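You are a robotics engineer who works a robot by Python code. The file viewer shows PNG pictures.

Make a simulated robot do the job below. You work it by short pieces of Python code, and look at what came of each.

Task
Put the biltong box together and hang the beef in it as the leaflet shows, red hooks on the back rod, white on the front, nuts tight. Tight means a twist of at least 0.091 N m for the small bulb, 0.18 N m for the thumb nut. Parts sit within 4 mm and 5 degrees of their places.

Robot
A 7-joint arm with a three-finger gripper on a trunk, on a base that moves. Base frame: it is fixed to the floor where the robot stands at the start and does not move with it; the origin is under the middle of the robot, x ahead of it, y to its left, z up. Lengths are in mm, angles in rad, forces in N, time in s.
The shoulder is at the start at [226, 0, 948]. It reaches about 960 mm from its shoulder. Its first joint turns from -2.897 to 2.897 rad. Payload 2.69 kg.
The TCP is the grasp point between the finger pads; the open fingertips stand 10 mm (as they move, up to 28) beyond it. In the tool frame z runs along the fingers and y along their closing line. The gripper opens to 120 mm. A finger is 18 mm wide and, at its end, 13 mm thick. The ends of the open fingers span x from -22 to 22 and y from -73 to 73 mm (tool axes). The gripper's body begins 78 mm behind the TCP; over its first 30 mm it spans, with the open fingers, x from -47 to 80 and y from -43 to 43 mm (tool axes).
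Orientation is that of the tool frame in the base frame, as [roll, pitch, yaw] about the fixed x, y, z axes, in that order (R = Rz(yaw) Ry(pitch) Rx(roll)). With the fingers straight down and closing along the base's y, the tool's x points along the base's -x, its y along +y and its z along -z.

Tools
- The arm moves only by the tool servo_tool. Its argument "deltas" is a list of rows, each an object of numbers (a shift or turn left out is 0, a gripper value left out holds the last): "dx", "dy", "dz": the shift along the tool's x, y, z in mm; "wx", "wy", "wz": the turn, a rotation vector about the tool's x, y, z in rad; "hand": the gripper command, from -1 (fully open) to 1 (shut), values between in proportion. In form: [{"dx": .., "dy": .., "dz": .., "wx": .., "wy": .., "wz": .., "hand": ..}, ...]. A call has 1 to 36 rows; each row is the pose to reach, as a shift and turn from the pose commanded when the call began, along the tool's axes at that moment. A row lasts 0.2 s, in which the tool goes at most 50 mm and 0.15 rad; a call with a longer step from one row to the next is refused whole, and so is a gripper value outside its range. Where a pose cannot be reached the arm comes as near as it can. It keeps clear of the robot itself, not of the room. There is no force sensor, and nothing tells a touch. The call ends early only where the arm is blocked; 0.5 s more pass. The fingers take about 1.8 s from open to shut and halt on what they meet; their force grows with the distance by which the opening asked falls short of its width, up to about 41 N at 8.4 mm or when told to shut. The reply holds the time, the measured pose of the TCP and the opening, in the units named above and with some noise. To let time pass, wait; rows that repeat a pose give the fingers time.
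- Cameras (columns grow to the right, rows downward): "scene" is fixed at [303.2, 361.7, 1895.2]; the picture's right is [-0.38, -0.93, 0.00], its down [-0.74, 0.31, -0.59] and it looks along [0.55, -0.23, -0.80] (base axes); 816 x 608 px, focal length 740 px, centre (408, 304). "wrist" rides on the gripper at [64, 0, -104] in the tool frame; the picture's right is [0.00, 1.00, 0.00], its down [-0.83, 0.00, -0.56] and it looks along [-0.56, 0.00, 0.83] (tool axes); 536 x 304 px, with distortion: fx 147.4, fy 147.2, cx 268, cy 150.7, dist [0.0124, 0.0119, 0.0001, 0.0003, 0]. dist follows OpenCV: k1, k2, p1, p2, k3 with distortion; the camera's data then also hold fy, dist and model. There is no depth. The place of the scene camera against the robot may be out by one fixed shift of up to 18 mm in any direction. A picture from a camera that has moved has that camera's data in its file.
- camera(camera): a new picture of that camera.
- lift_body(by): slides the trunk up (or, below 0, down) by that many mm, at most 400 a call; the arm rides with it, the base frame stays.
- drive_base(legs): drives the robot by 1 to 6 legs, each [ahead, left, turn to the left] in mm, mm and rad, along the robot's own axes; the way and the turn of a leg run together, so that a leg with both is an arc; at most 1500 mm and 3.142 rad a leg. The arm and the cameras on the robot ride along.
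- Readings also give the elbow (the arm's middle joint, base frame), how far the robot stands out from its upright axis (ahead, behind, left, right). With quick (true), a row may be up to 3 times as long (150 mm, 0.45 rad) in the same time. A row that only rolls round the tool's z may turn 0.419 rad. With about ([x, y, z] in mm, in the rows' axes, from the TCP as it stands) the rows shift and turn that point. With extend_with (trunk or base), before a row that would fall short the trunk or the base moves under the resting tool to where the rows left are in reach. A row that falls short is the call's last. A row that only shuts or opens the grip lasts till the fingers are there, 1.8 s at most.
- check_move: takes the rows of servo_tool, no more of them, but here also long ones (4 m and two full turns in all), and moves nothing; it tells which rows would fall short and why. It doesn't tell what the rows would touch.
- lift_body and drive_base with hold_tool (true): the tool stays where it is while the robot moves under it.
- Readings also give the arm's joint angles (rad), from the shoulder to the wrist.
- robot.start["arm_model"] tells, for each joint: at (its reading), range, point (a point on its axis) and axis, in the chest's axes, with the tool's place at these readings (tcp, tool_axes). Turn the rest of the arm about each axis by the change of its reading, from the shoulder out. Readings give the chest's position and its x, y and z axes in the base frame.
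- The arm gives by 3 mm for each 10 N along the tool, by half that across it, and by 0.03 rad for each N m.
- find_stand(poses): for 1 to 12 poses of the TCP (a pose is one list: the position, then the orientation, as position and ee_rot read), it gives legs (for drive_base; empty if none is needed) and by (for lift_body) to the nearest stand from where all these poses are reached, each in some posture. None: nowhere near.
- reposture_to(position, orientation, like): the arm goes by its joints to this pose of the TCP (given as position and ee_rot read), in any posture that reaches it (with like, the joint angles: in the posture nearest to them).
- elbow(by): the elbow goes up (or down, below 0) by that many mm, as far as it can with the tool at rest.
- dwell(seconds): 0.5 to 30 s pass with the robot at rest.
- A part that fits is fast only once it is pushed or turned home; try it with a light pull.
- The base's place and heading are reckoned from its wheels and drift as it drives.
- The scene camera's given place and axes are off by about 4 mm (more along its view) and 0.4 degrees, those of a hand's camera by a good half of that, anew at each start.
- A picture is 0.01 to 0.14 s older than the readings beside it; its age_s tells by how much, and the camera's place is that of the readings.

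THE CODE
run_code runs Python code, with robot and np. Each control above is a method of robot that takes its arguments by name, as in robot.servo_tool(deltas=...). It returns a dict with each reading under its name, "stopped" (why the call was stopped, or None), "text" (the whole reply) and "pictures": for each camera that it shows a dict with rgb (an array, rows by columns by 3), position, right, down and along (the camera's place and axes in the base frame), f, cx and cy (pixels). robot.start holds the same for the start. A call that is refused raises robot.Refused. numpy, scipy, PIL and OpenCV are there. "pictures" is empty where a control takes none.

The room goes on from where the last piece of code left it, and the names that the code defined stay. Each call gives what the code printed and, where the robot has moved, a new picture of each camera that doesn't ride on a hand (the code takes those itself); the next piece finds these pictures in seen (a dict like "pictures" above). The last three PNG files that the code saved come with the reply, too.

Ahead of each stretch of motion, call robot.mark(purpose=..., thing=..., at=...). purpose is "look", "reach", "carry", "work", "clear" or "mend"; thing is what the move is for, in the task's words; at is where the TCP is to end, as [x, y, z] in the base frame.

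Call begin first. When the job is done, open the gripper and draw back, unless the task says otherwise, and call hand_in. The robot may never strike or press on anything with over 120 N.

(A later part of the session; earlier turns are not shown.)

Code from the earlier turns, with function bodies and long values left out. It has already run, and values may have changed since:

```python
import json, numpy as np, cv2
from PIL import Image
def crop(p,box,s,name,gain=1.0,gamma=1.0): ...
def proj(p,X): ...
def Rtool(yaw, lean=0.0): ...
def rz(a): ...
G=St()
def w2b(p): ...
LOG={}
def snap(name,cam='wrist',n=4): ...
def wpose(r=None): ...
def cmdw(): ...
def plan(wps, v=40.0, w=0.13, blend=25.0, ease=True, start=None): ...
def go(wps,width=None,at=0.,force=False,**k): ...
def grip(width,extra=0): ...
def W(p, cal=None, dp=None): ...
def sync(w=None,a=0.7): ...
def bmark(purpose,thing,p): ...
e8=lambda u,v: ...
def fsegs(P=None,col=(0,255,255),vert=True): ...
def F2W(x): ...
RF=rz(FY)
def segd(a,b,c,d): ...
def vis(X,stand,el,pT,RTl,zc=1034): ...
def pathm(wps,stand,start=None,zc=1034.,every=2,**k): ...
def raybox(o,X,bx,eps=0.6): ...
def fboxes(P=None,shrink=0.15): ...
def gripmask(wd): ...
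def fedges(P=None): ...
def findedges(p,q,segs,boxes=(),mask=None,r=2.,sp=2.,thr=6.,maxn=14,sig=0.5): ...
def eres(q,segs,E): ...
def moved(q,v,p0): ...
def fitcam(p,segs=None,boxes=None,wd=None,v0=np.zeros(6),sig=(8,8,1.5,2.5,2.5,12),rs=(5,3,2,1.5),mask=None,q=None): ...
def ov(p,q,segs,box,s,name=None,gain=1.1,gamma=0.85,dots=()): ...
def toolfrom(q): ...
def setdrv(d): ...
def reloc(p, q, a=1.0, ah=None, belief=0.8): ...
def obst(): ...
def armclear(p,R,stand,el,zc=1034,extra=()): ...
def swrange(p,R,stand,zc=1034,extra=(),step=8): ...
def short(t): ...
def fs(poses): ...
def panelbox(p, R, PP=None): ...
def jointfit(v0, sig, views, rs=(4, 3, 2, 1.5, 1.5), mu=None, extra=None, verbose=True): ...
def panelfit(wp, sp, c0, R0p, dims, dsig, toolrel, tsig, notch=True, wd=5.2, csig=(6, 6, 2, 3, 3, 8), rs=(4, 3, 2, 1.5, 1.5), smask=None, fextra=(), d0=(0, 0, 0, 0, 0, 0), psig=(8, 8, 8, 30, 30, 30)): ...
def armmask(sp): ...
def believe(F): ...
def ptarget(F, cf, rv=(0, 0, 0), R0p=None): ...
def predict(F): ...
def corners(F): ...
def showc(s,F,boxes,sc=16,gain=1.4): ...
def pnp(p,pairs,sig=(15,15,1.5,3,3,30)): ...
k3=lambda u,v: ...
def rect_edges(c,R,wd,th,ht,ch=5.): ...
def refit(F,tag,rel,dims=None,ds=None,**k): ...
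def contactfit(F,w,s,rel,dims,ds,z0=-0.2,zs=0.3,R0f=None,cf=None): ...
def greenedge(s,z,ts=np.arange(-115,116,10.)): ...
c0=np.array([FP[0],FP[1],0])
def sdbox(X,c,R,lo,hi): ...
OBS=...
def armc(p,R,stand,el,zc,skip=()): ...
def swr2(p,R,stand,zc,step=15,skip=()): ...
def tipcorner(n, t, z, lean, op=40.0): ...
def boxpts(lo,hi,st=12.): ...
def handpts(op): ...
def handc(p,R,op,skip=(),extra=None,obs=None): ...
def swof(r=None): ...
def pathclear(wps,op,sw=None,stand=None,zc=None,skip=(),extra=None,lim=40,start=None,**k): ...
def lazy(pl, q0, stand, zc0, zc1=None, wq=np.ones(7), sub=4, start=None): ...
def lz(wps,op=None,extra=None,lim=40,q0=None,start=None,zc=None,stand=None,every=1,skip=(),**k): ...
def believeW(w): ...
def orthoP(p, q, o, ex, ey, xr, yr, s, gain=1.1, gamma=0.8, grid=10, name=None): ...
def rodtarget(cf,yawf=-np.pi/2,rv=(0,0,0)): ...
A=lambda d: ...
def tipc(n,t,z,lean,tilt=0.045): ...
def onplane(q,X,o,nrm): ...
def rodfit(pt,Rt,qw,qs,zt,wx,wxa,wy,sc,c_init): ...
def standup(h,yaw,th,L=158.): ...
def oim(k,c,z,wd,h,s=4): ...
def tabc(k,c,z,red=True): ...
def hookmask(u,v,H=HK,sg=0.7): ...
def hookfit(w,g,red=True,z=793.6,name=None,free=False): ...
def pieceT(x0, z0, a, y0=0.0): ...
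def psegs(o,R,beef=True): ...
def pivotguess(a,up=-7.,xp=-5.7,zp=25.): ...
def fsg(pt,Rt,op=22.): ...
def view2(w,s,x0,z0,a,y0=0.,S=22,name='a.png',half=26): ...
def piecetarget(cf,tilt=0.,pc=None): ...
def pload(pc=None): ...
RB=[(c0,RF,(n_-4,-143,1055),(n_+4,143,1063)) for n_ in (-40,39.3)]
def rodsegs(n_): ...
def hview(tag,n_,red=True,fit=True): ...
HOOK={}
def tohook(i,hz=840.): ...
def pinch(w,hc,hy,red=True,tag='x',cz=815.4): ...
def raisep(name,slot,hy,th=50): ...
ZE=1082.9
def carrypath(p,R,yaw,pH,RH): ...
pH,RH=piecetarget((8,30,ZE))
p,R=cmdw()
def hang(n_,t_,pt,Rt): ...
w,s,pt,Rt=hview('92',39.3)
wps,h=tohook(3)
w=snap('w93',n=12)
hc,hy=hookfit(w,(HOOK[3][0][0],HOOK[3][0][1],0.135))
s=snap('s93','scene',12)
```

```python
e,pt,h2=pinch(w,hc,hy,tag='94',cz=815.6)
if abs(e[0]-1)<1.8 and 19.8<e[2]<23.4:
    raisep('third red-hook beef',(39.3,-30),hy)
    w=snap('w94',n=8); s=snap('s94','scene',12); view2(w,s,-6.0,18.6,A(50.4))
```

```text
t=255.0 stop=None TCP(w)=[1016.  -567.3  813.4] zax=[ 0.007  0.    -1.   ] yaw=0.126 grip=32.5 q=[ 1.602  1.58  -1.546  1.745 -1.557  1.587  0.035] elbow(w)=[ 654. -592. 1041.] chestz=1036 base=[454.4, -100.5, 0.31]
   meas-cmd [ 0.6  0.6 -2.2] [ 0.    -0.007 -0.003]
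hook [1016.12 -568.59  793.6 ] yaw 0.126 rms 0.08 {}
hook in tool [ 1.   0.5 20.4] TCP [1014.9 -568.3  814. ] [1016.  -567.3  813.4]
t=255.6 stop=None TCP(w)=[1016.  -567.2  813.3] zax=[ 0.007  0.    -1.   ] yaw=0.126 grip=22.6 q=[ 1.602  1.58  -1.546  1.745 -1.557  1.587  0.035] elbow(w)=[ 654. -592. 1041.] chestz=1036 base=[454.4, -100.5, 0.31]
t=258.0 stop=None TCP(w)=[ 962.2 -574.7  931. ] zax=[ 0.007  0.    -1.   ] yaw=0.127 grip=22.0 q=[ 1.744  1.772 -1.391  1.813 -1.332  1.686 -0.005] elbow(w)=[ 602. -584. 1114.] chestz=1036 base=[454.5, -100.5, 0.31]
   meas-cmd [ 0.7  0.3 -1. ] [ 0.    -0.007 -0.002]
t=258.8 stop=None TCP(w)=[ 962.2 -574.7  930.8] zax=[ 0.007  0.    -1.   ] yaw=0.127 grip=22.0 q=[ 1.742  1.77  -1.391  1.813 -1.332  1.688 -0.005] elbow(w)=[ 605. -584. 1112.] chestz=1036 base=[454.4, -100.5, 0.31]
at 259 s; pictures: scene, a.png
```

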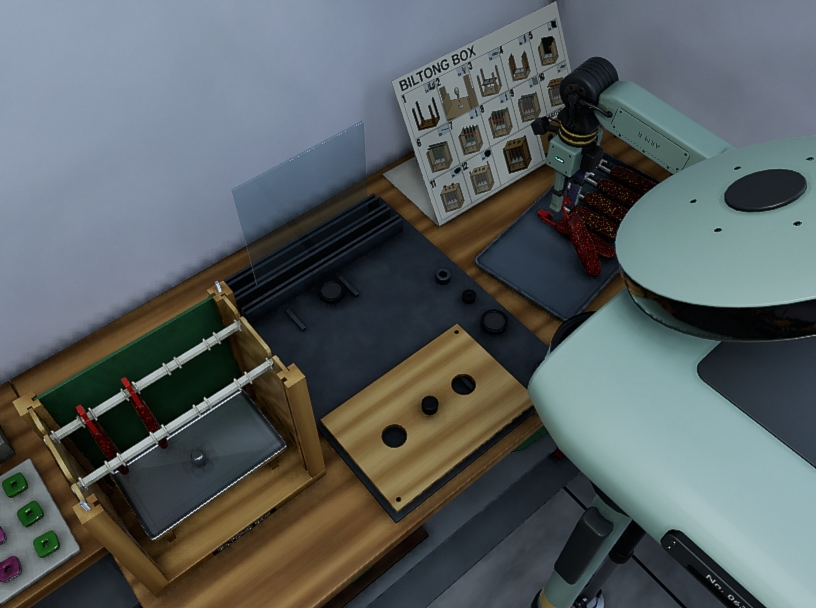

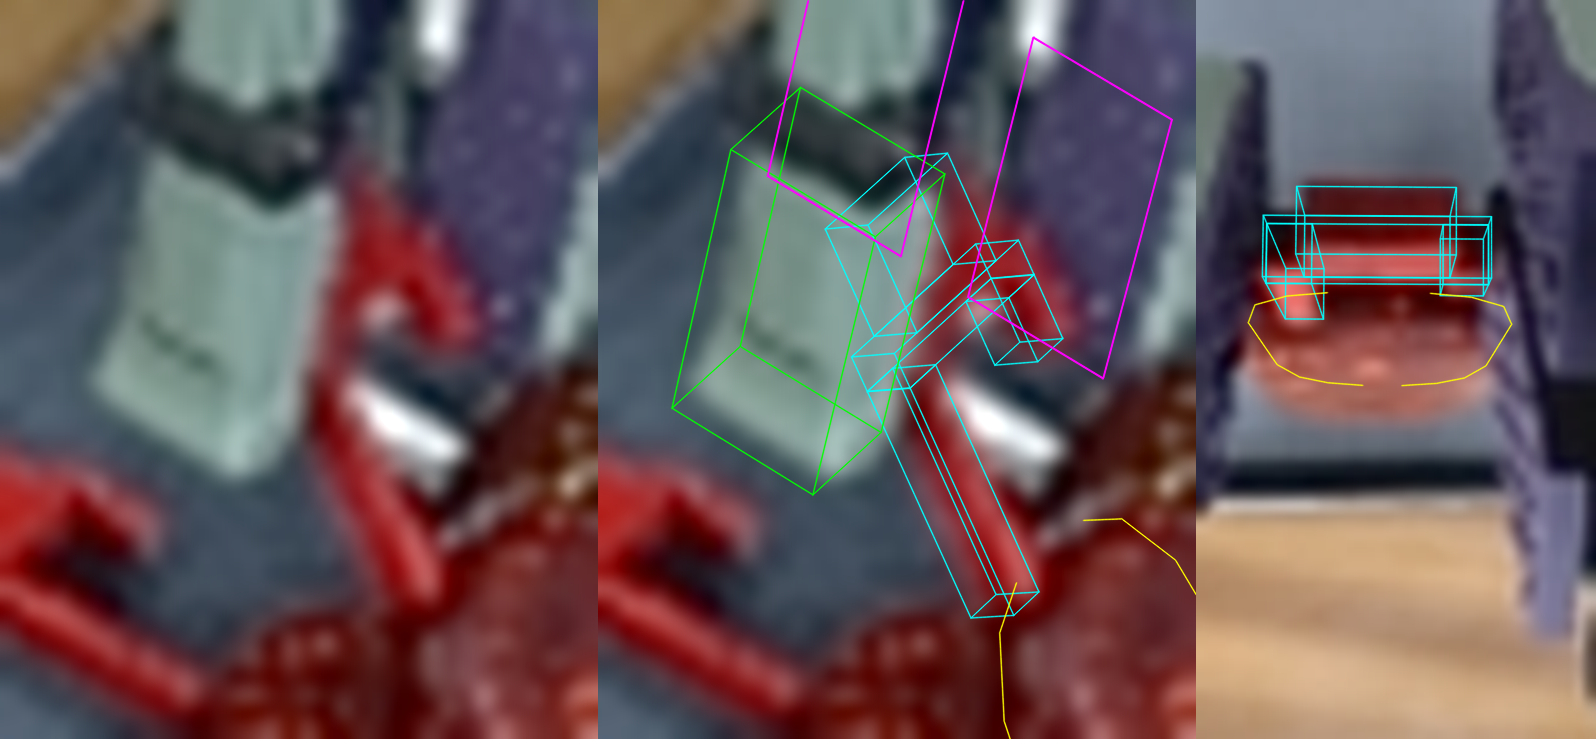

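```python
G.pc=(-5.8,18.5,A(49.6),0.)
pH,RH=piecetarget((8,-30,ZE)); p,R=cmdw()
r=go(carrypath(p,R,hy,pH,RH))
w,s,pt,Rt=hview('95',39.3)
```

```text
t=265.7 stop=None TCP(w)=[ 970.4  158.9 1098.4] zax=[ 0.012  0.647 -0.762] yaw=1.561 grip=22.0 q=[ 0.34   1.726 -1.031  1.871 -1.314  1.326  0.105] elbow(w)=[ 967. -311. 1111.] chestz=1037 base=[454.4, -100.5, 0.31]
   meas-cmd [-0.2  1.9 -2.3] [-0.001 -0.004 -0.   ]
fit [ 1.53 -3.67 -0.    0.93 -3.08 -2.47] n 19 med 0.12 sd [1.63 0.93 2.   3.96 3.75 6.78]
origin [   8.6  -33.4 1080. ] tool-cmd [ 0.4 -3.4 -2.9]
at 266 s; pictures: scene, a.png
```

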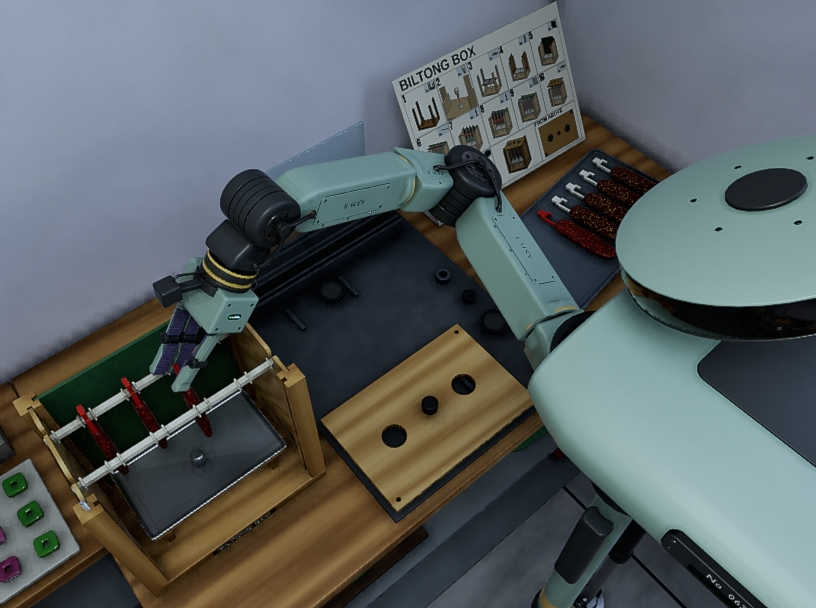

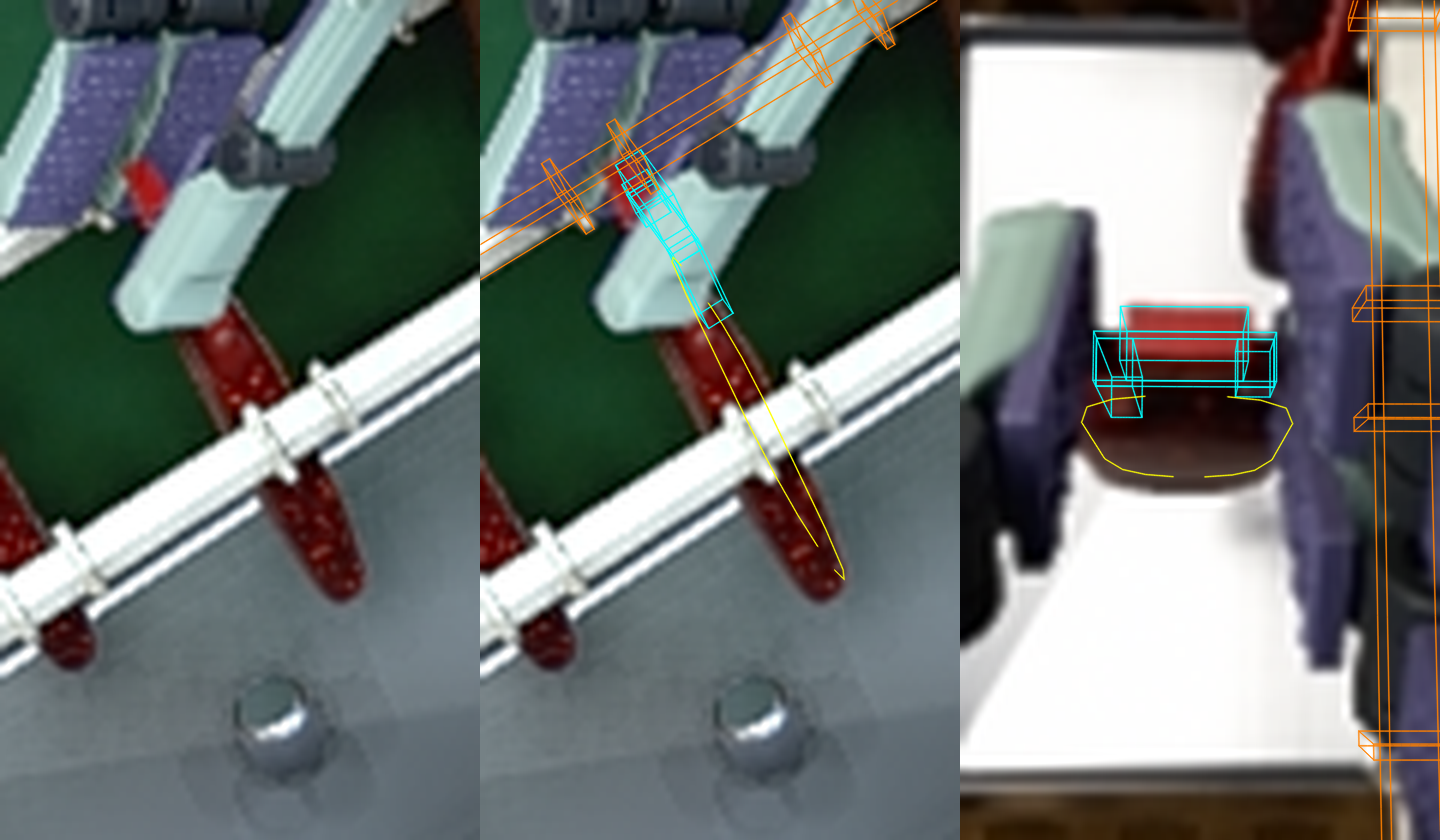

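```python
def hview(tag,n_,new=True):
    w=snap('w'+tag,n=10) if new else LOG['w'+tag]; s=snap('s'+tag,'scene',12) if new else LOG['s'+tag]
    qw=W(w); pt,Rt=toolfrom(qw)
    o,Rp_=pieceT(*G.pc); print('origin',(RF.T@(pt+Rt@o-c0)).round(1),'tool-cmd',(pt-cmdw()[0]).round(1),'read-cmd',(wpose()[0]-cmdw()[0]).round(1))
    qs=W(s); c=proj(qs,pt+Rt@o).round().astype(int); box=(max(c[0]-30,0),c[1]-35,max(c[0]-30,0)+80,c[1]+105)
    i0=ov(s,qs,[],box,6,gain=1.5,gamma=0.7); i1=ov(s,qs,psegs(pt+Rt@o,Rt@Rp_)+rodsegs(n_),box,6,gain=1.5,gamma=0.7)
    i2=ov(w,qw,psegs(pt+Rt@o,Rt@Rp_)+rodsegs(39.3)+rodsegs(-40),(238,95,298,200),8,gain=1.0,gamma=0.9)
    Image.fromarray(np.hstack([i0,i1,i2])).save('a.png')
    ov(w,qw,rodsegs(39.3)+rodsegs(-40),(178,10,358,215),5,'b.png',gain=1.0,gamma=0.9)
    return w,s,pt,Rt
w,s,pt,Rt=hview('95',39.3,False)
```

```text
origin [   6.5  -29.9 1080. ] tool-cmd [-1.5  0.1 -2.9] read-cmd [-0.2  1.9 -2.3]
at 266 s; pictures: a.png, b.png
```

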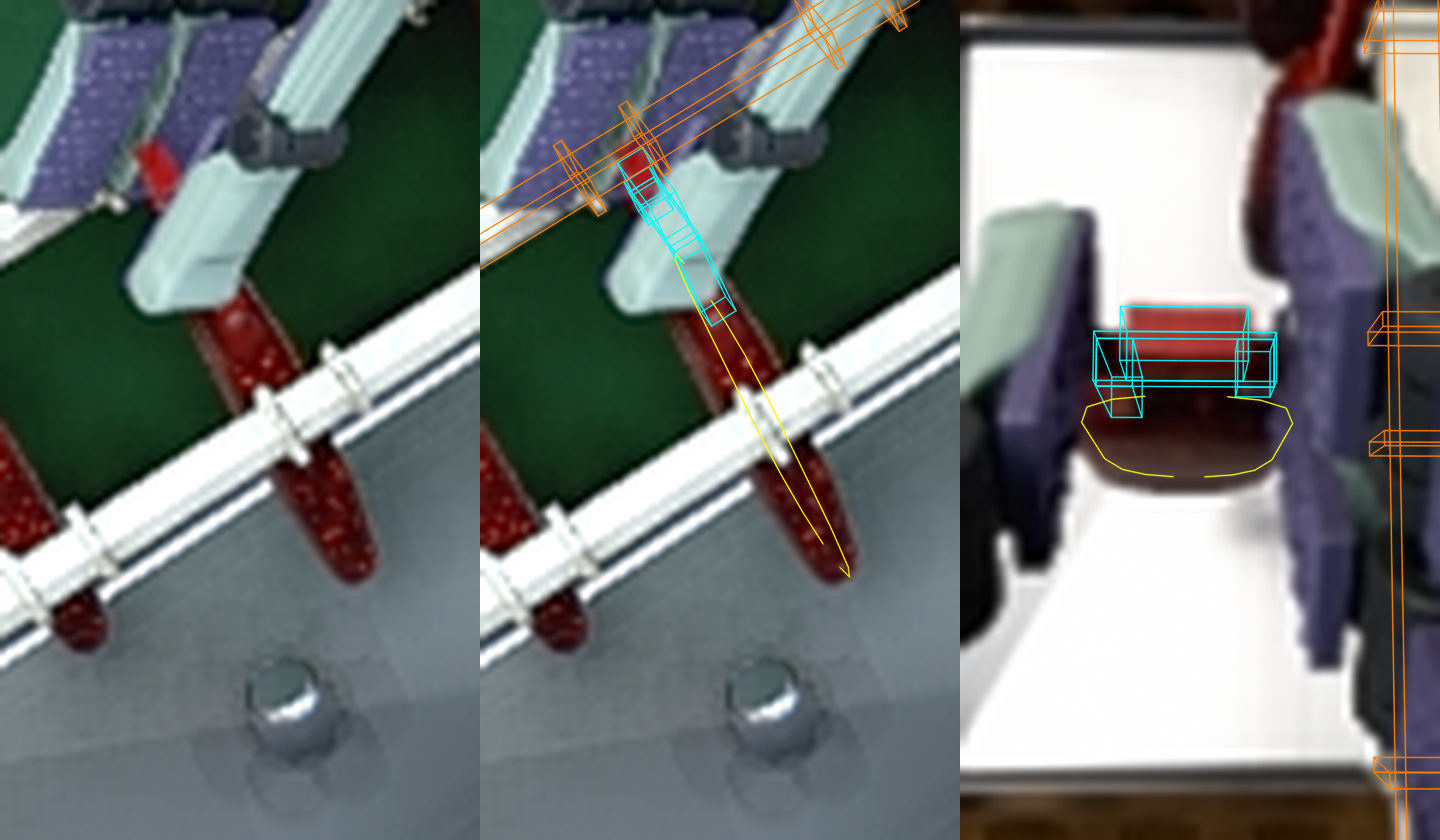

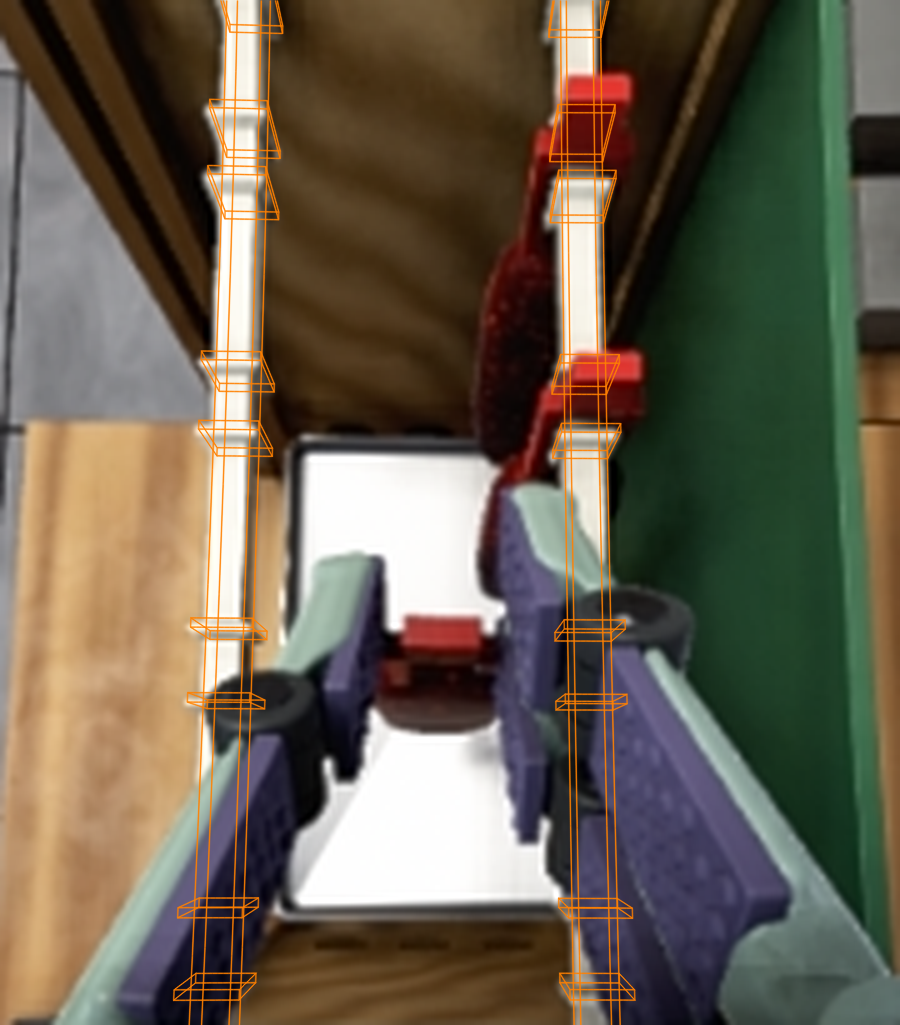

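```python
def hang(n_,t_,pt,Rt,dn=-1.,dt=-0.8):
    G.cmd=(w2b(pt),G.Rw.T@Rt); t_+=dt; n_+=dn
    return go([piecetarget((n_-27,t_,ZE)),piecetarget((n_+0.2,t_,ZE)),piecetarget((n_,t_,1067.2))+(0.8,)],v=10.,blend=2.5)
hang(39.5,-30,pt,Rt,dn=-1.3)
w,s,pt,Rt=hview('96',39.3)
```

```text
t=267.7 stop=None TCP(w)=[1002.2  156.3 1086.1] zax=[ 0.012  0.647 -0.762] yaw=1.561 grip=22.0 q=[ 0.346  1.695 -1.061  1.815 -1.326  1.323  0.023] elbow(w)=[ 970. -318. 1097.] chestz=1037 base=[454.4, -100.5, 0.31]
   meas-cmd [1.4 0.6 1.1] [-0.001 -0.004 -0.   ]
origin [  38.1  -31.7 1066.6] tool-cmd [-0.2 -0.8 -0.6] read-cmd [1.4 0.6 1.1]
at 268 s; pictures: scene, a.png, b.png
```

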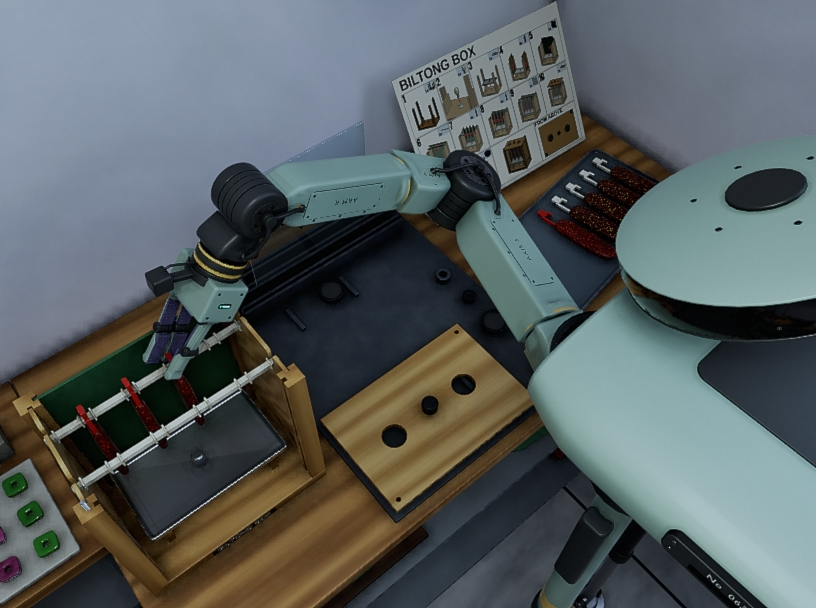

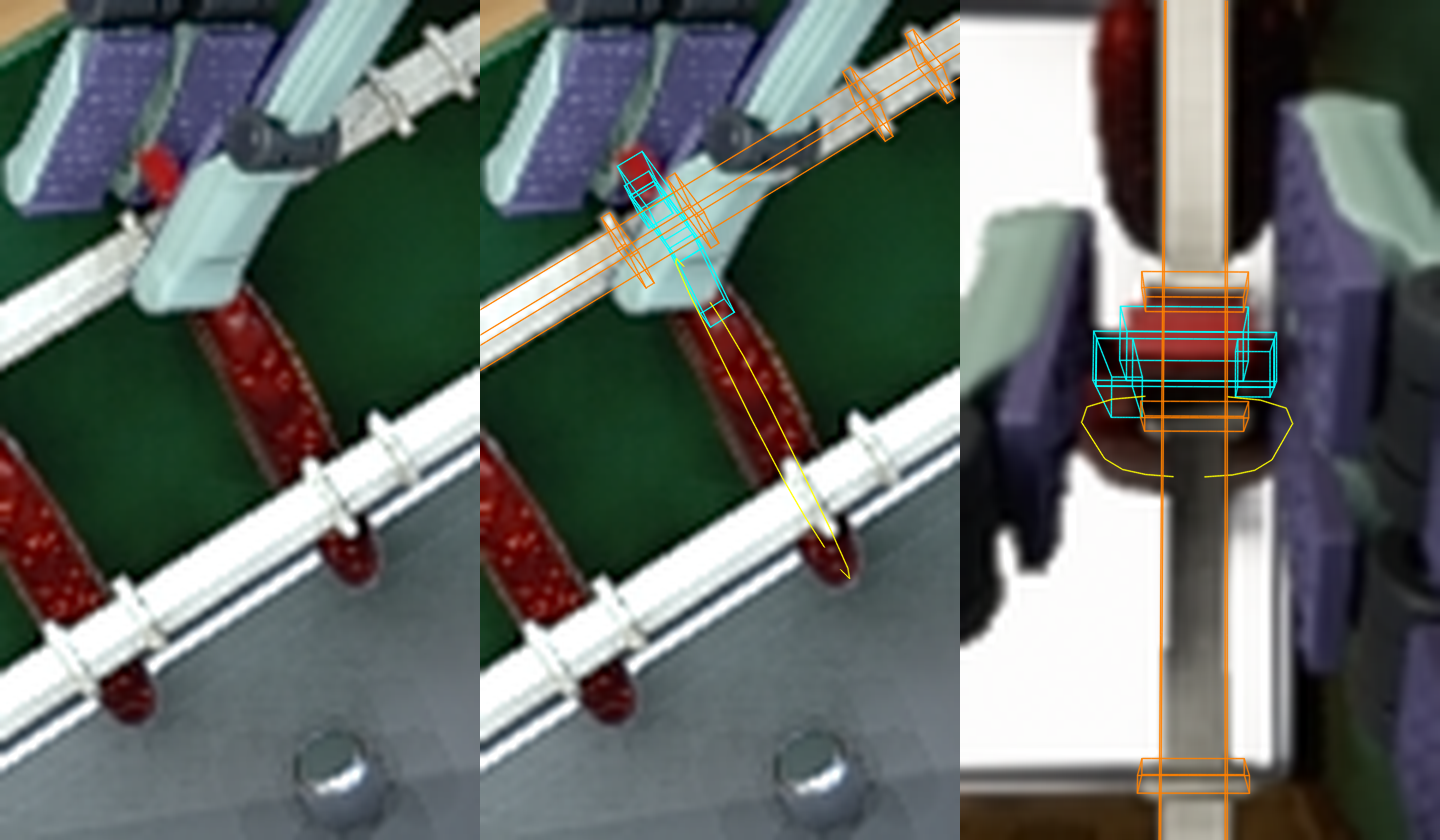

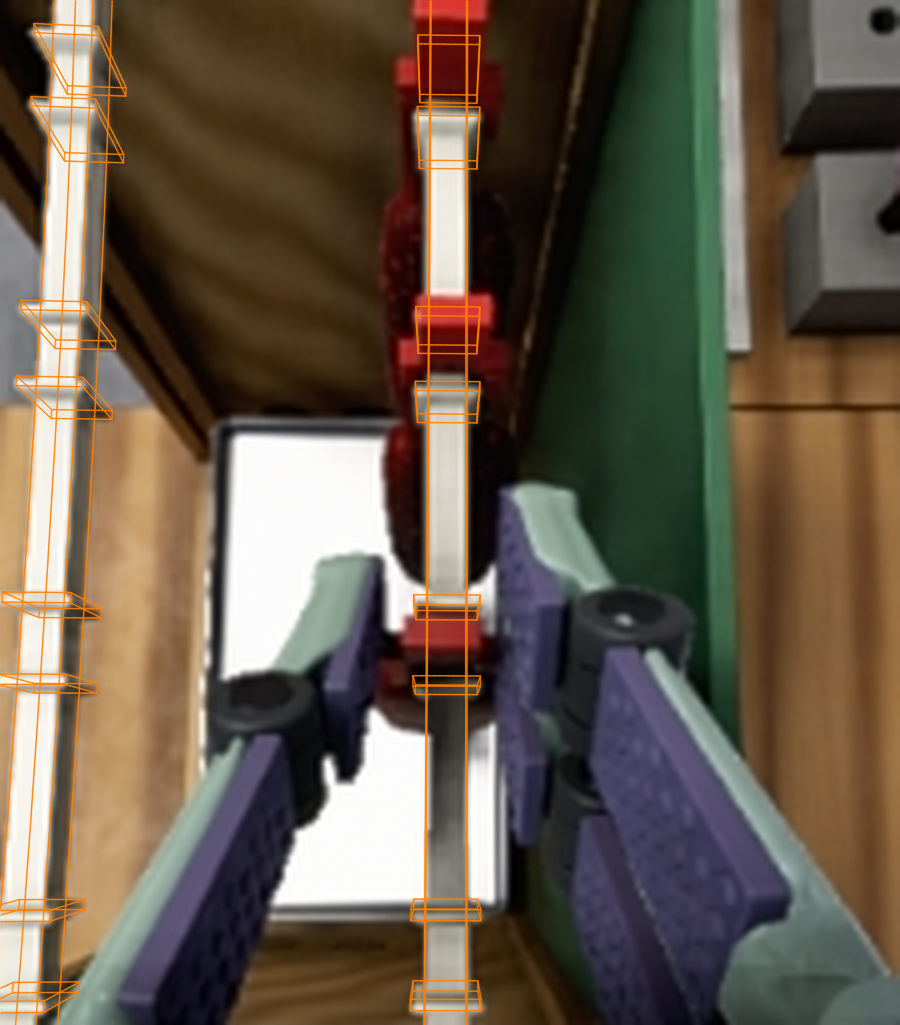

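```python
bmark('clear','third red-hook beef',cmdw()[0]); grip(32)
G.cmd=(w2b(pt),G.Rw.T@Rt)
HOOK[4]=hookfit(LOG['w93'],(1023.5,-618.5,0.135))
wps,h=tohook(4); bmark('reach','fourth red-hook beef',h-[0,0,24])
r=go(wps)
w=snap('w97',n=12); sync(w); hc,hy=hookfit(w,(HOOK[4][0][0],HOOK[4][0][1],0.135)); print(toolfrom(W(w))[0])
s=snap('s97','scene',12); crop(s,(20,300,260,530),5,'b.png',1.4,0.75)
assert np.linalg.norm(hc-HOOK[4][0])<3
e,pt,h2=pinch(w,hc,hy,tag='98',cz=815.8)
if abs(e[0]-1)<1.8 and 19.8<e[2]<23.4:
    raisep('fourth red-hook beef',(39.3,-90),hy)
    w=snap('w98',n=8); s=snap('s98','scene',12); view2(w,s,-5.8,18.5,A(50))
```

```text
t=268.5 stop=None TCP(w)=[1001.8  156.7 1085.9] zax=[ 0.007  0.649 -0.761] yaw=1.561 grip=31.3 q=[ 0.346  1.691 -1.061  1.813 -1.323  1.323  0.017] elbow(w)=[ 968. -315. 1095.] chestz=1037 base=[454.4, -100.5, 0.31]
hook [1024.17 -618.56  793.6 ] yaw 0.168 rms 0.26 {}
t=274.0 stop=None TCP(w)=[1028.5 -616.4  839.2] zax=[-0.001  0.002 -1.   ] yaw=0.171 grip=31.3 q=[ 1.557  1.573 -1.475  1.56  -1.567  1.669 -0.148] elbow(w)=[ 672. -589. 1039.] chestz=1035 base=[454.4, -100.5, 0.31]
   meas-cmd [ 5.3  2.3 -0.8] [0.002 0.001 0.004]
   read-cmd [ 5.3  2.3 -0.8]  cam-cmd [ 4.8  2.1 -3. ] [0.005 0.001 0.004]
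hook [1024.98 -618.93  793.6 ] yaw 0.141 rms 0.07 {}
[1028.013 -616.603  837.021]
t=275.3 stop=None TCP(w)=[1024.  -617.2  817.4] zax=[-0.003  0.003 -1.   ] yaw=0.148 grip=31.3 q=[ 1.571  1.546 -1.501  1.573 -1.592  1.642 -0.127] elbow(w)=[ 665. -589. 1031.] chestz=1035 base=[454.4, -100.5, 0.31]
   meas-cmd [-0.   1.8  1.6] [0.003 0.002 0.007]
hook [1024.39 -618.34  793.6 ] yaw 0.133 rms 0.08 {}
hook in tool [ 0.4  0.9 23.7] TCP [1023.9 -617.6  817.3] [1024.  -617.2  817.4]
at 275 s; pictures: scene, b.png
```

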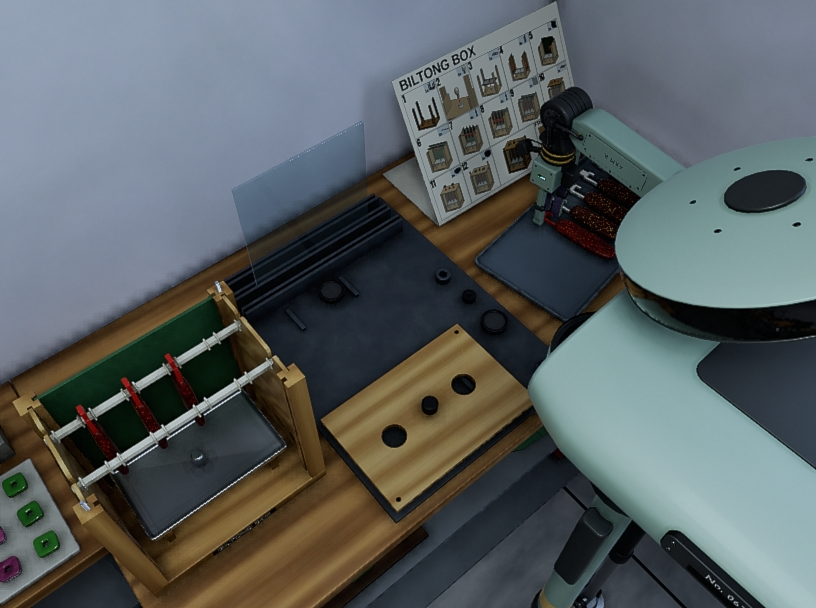

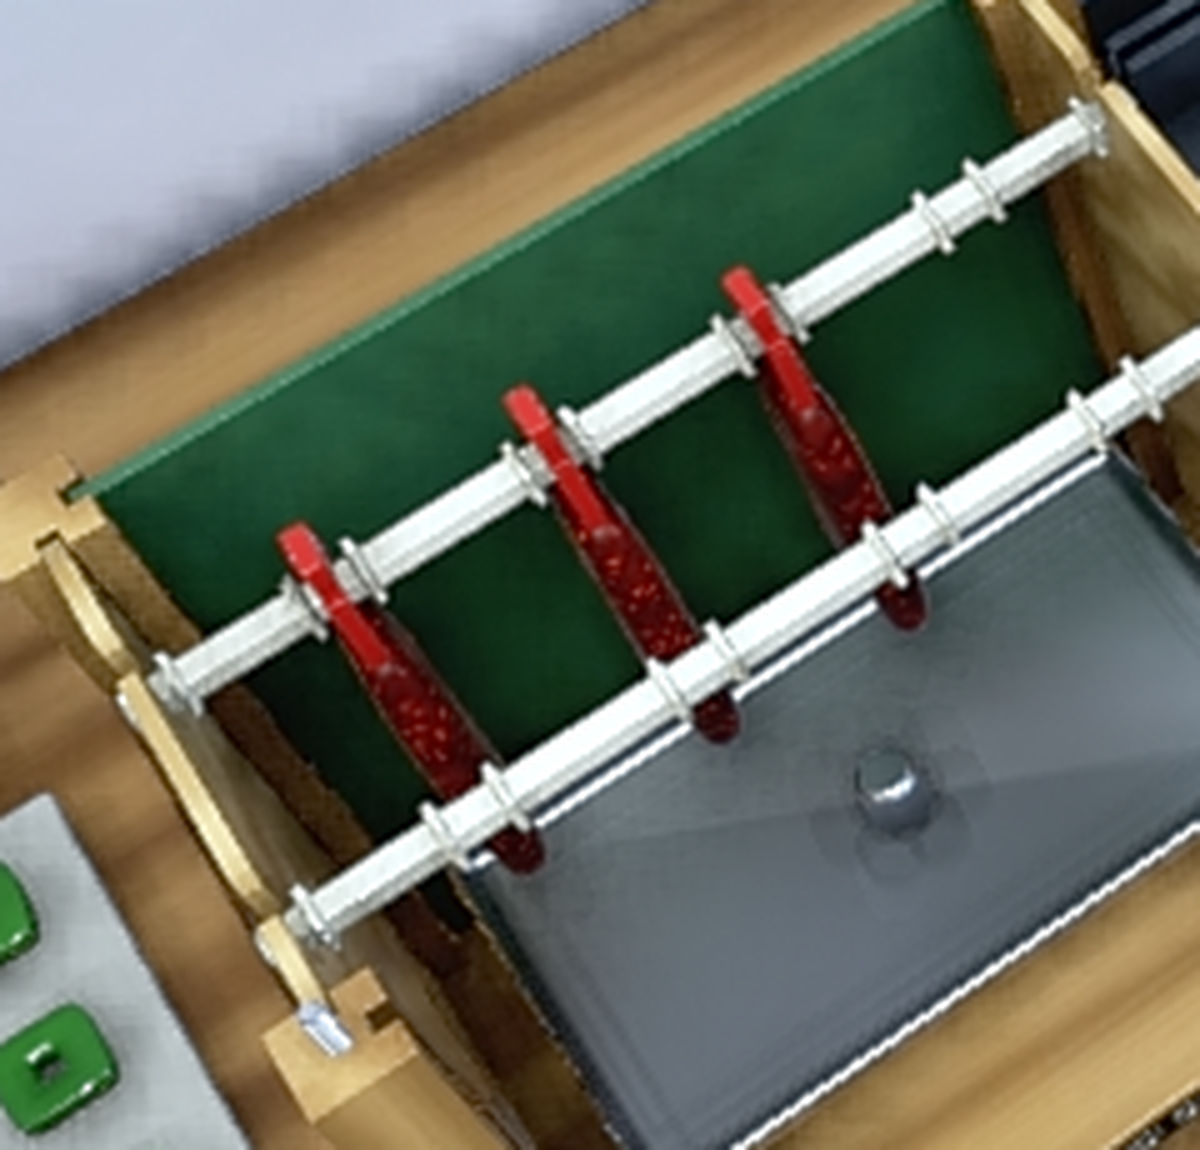

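```python
def nudge(e,dyaw=0.):
    p,R=cmdw(); return go([(p+R@np.array([e[0]-0.9,e[1],e[2]-21.2]),rz(dyaw)@R)],v=4.)
nudge(e,-0.01); hy=0.135
raisep('fourth red-hook beef',(39.3,-90),hy)
w=snap('w98',n=8); s=snap('s98','scene',12); view2(w,s,-5.8,18.5,A(50))
```

```text
t=276.1 stop=None TCP(w)=[1023.8 -618.4  815.4] zax=[-0.     0.004 -1.   ] yaw=0.139 grip=31.3 q=[ 1.571  1.545 -1.504  1.567 -1.593  1.639 -0.122] elbow(w)=[ 666. -590. 1028.] chestz=1035 base=[454.5, -100.5, 0.31]
   meas-cmd [0.2 1.6 2.1] [0.004 0.    0.008]
t=276.7 stop=None TCP(w)=[1023.7 -618.6  815.4] zax=[-0.002  0.003 -1.   ] yaw=0.131 grip=22.3 q=[ 1.571  1.545 -1.504  1.567 -1.593  1.639 -0.115] elbow(w)=[ 662. -589. 1026.] chestz=1035 base=[454.5, -100.5, 0.31]
t=279.2 stop=None TCP(w)=[ 969.8 -627.3  931.1] zax=[-0.002  0.003 -1.   ] yaw=0.131 grip=22.1 q=[ 1.702  1.723 -1.384  1.639 -1.4    1.745 -0.145] elbow(w)=[ 618. -585. 1102.] chestz=1039 base=[454.5, -100.5, 0.31]
   meas-cmd [-0.   0.1  1.4] [ 0.003  0.002 -0.   ]
t=279.7 stop=None TCP(w)=[ 969.7 -627.5  931.1] zax=[-0.     0.004 -1.   ] yaw=0.131 grip=22.1 q=[ 1.702  1.723 -1.384  1.637 -1.4    1.745 -0.145] elbow(w)=[ 618. -585. 1102.] chestz=1039 base=[454.4, -100.5, 0.31]
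at 280 s; pictures: scene, a.png
```

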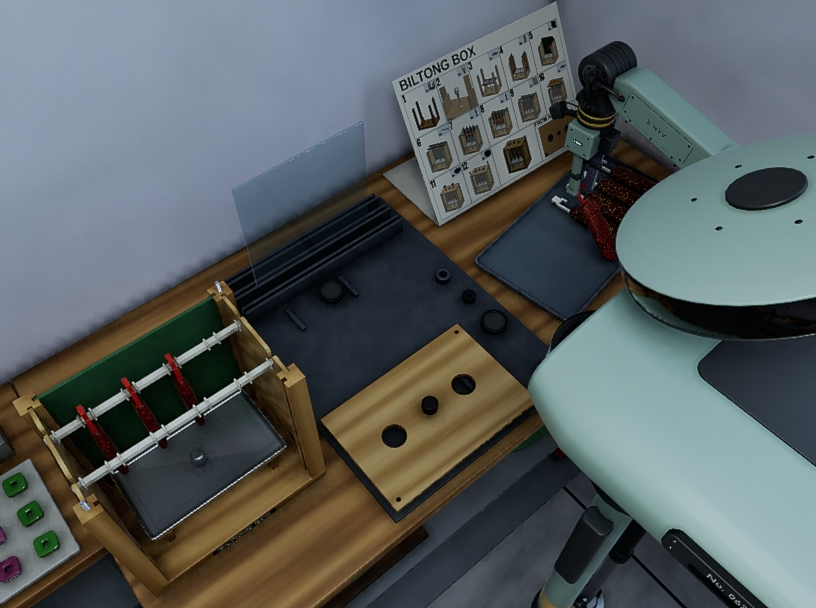

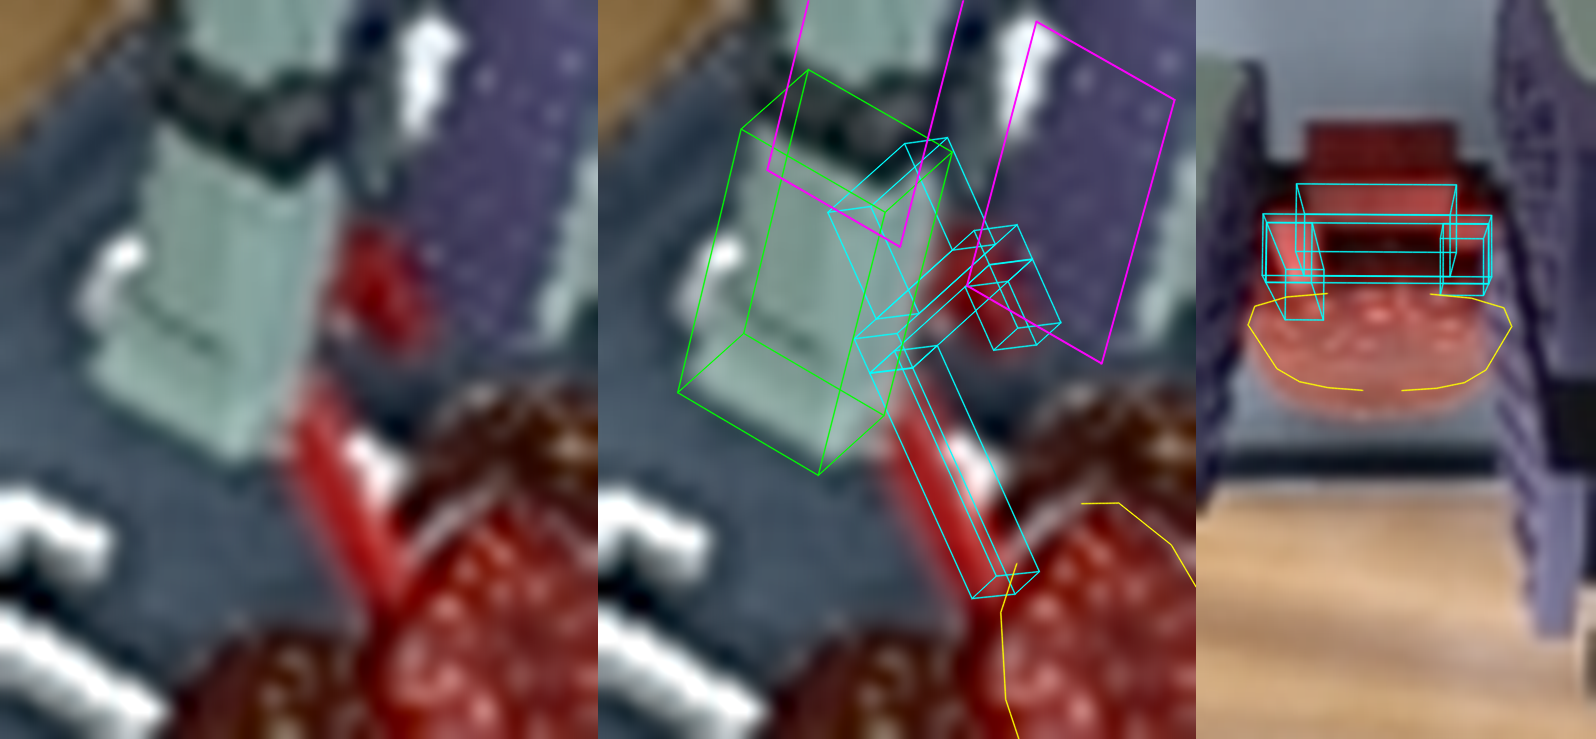

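```python
view2(w,s,-1.6,23.5,A(46.5))
```

```text
at 280 s; pictures: a.png
```

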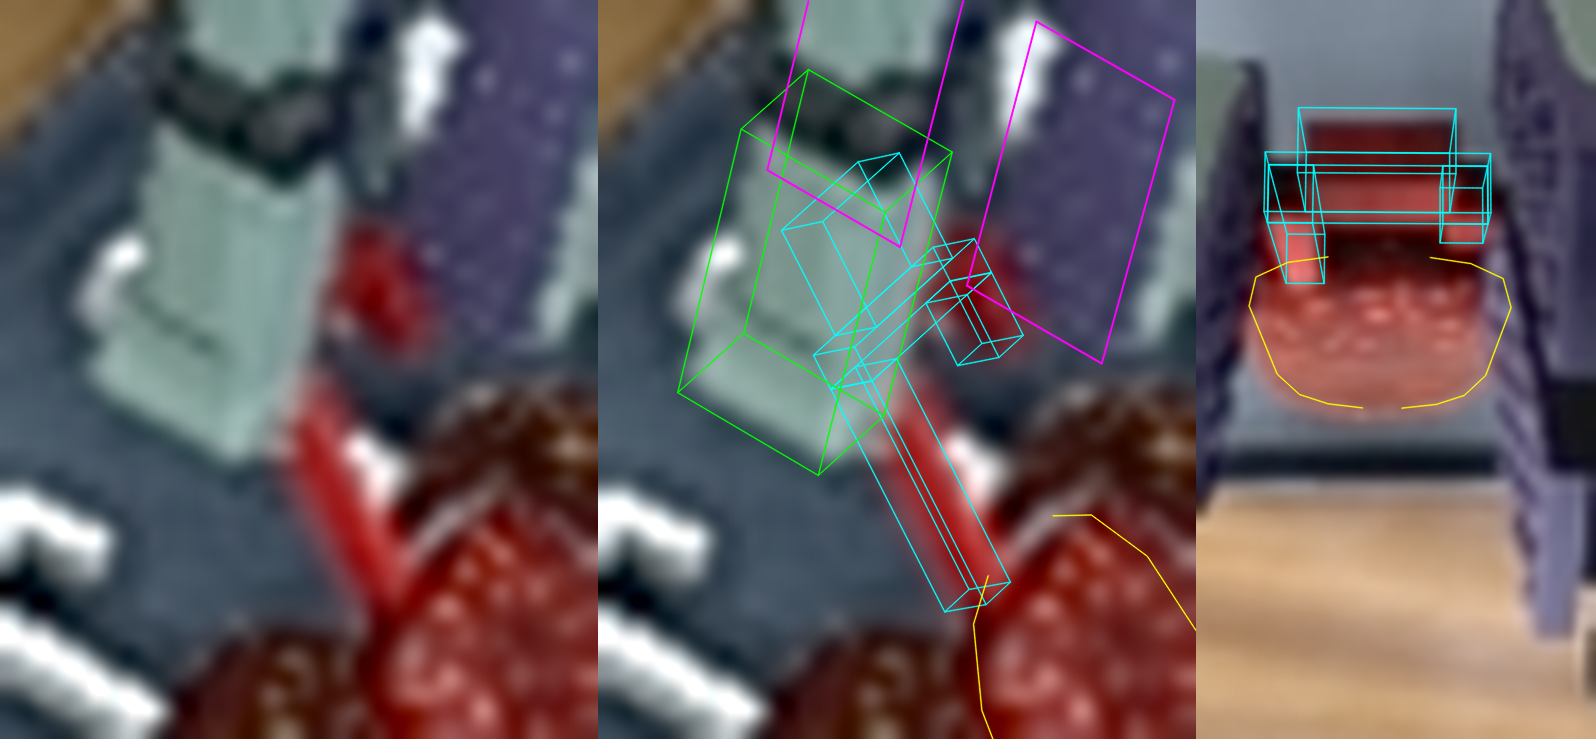

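```python
G.pc=(-2.8,22.8,A(47),0.); TL=A(-5)
pH,RH=piecetarget((8,-90,1083.3),TL); p,R=cmdw(); R0H=piecetarget((8,-90,1083.3))[1]
wps=[(p+[14,4,28],Rtool(hy+0.05,0.1)),((1000,p[1]+110,1050),Rtool(0.7,0.55)),((985,-220,1215),Rtool(1.4,0.72)),((pH[0],-10,1288),R0H),((pH[0]-2,pH[1]+14,1288),R0H),(pH+[-2,6,60],RH,0.85),(pH,RH,0.55)]
SP={'sideR':G.inst[0],'stud1':OBS['stud1'],'postBR':fboxes()[1],'postFR':fboxes()[3],'rodF':RB[0],'rodB':RB[1]}
print(' | '.join('%s %.0f %s'%(k,*min(handc(p_,R_,22,extra=pload(),obs={k:SP[k]})[k] for p_,R_,u in plan(wps,v=10,w=0.04)[60:])) for k in SP))
pf,Rf=piecetarget((39.3,-90,1067.2),TL); print(handc(pf,Rf,32,obs=SP))
```

```text
sideR 16 kn | stud1 42 kn | postBR 34 kn | postFR 52 kn | rodF 22 thumb | rodB 5 fing
{'sideR': (np.float64(6.306784664918335), 'kn'), 'stud1': (np.float64(7.700287214660747), 'kn'), 'postBR': (np.float64(-1.734141776966851), 'kn'), 'postFR': (np.float64(76.9045556075294), 'kn'), 'rodF': (np.float64(44.29999999999989), 'thumb'), 'rodB': (np.float64(11.999999999999886), 'fing')}
at 280 s; pictures: none, as the robot has not moved
```

```python
r=go(wps)
w,s,pt,Rt=hview('99',39.3)
```

```text
t=286.6 stop=None TCP(w)=[ 968.9   92.9 1104.4] zax=[ 0.004  0.613 -0.79 ] yaw=1.560 grip=22.1 q=[ 0.501  1.735 -0.983  1.944 -1.196  1.377  0.045] elbow(w)=[ 944. -367. 1113.] chestz=1037 base=[454.5, -100.5, 0.31]
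   meas-cmd [-0.8  0.2  1.4] [-0.003  0.002  0.004]
origin [   5.7  -91.2 1083.8] tool-cmd [-2.3 -1.1  0.5] read-cmd [-0.8  0.2  1.4]
at 287 s; pictures: scene, a.png, b.png
```

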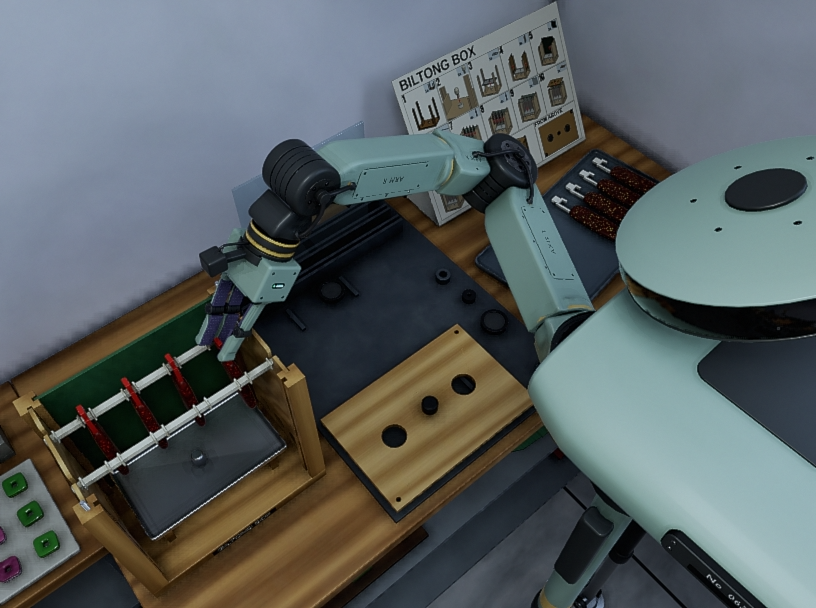

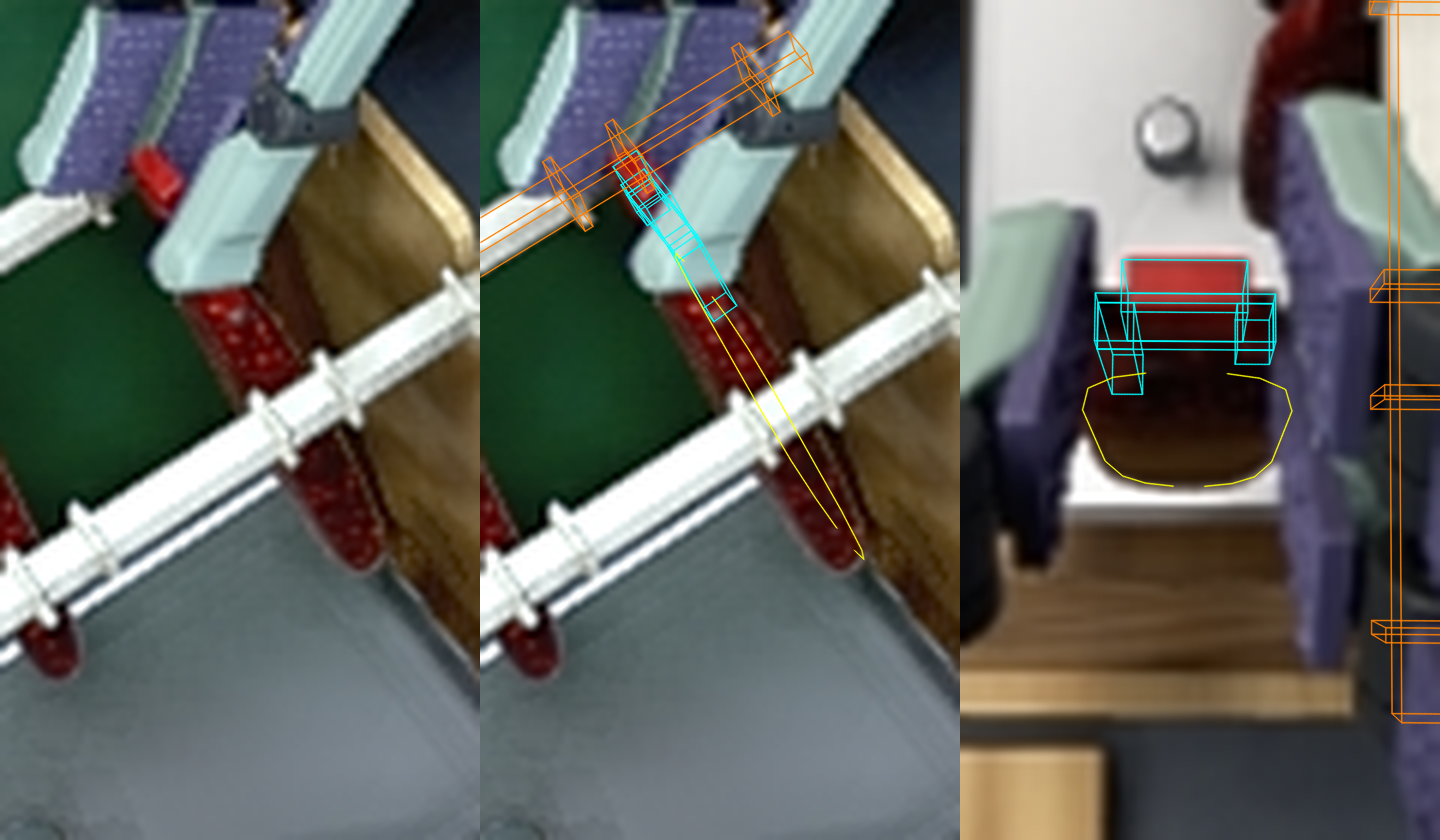

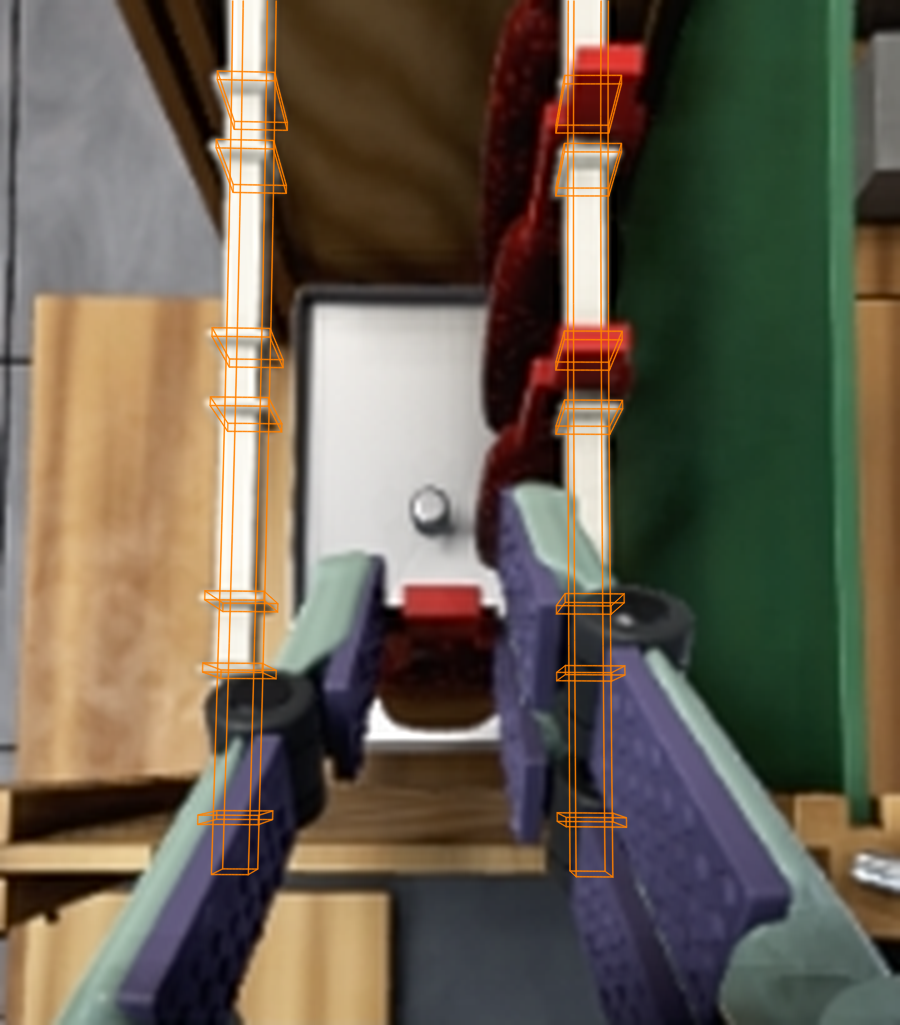

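```python
G.pc=(-2.8,22.8,A(48.3),0.); TL=A(-3.7)
def hang(n_,t_,pt,Rt,dn=-0.5,dt=0.,tilt=0.,ze=None):
    G.cmd=(w2b(pt),G.Rw.T@Rt); t_+=dt; n_+=dn; ze=ze or ZE
    return go([piecetarget((n_-27,t_,ze),tilt),piecetarget((n_+0.2,t_,ze),tilt),piecetarget((n_,t_,1067.4),tilt)+(0.8,)],v=10.,blend=2.5)
hang(39.5,-90,pt,Rt,dn=-0.6,dt=0.3,tilt=TL,ze=1083.2)
w,s,pt,Rt=hview('100',39.3)
```

```text
t=288.4 stop=None TCP(w)=[1002.1   94.2 1086.5] zax=[ 0.005  0.613 -0.79 ] yaw=1.558 grip=22.1 q=[ 0.494  1.702 -1.028  1.883 -1.227  1.372 -0.033] elbow(w)=[ 952. -363. 1103.] chestz=1037 base=[454.4, -100.5, 0.31]
   meas-cmd [ 1.5  1.6 -0.6] [-0.003  0.002  0.002]
origin [  39.1  -88.7 1067.7] tool-cmd [0.3 1.  0.3] read-cmd [ 1.5  1.6 -0.6]
at 288 s; pictures: scene, a.png, b.png
```

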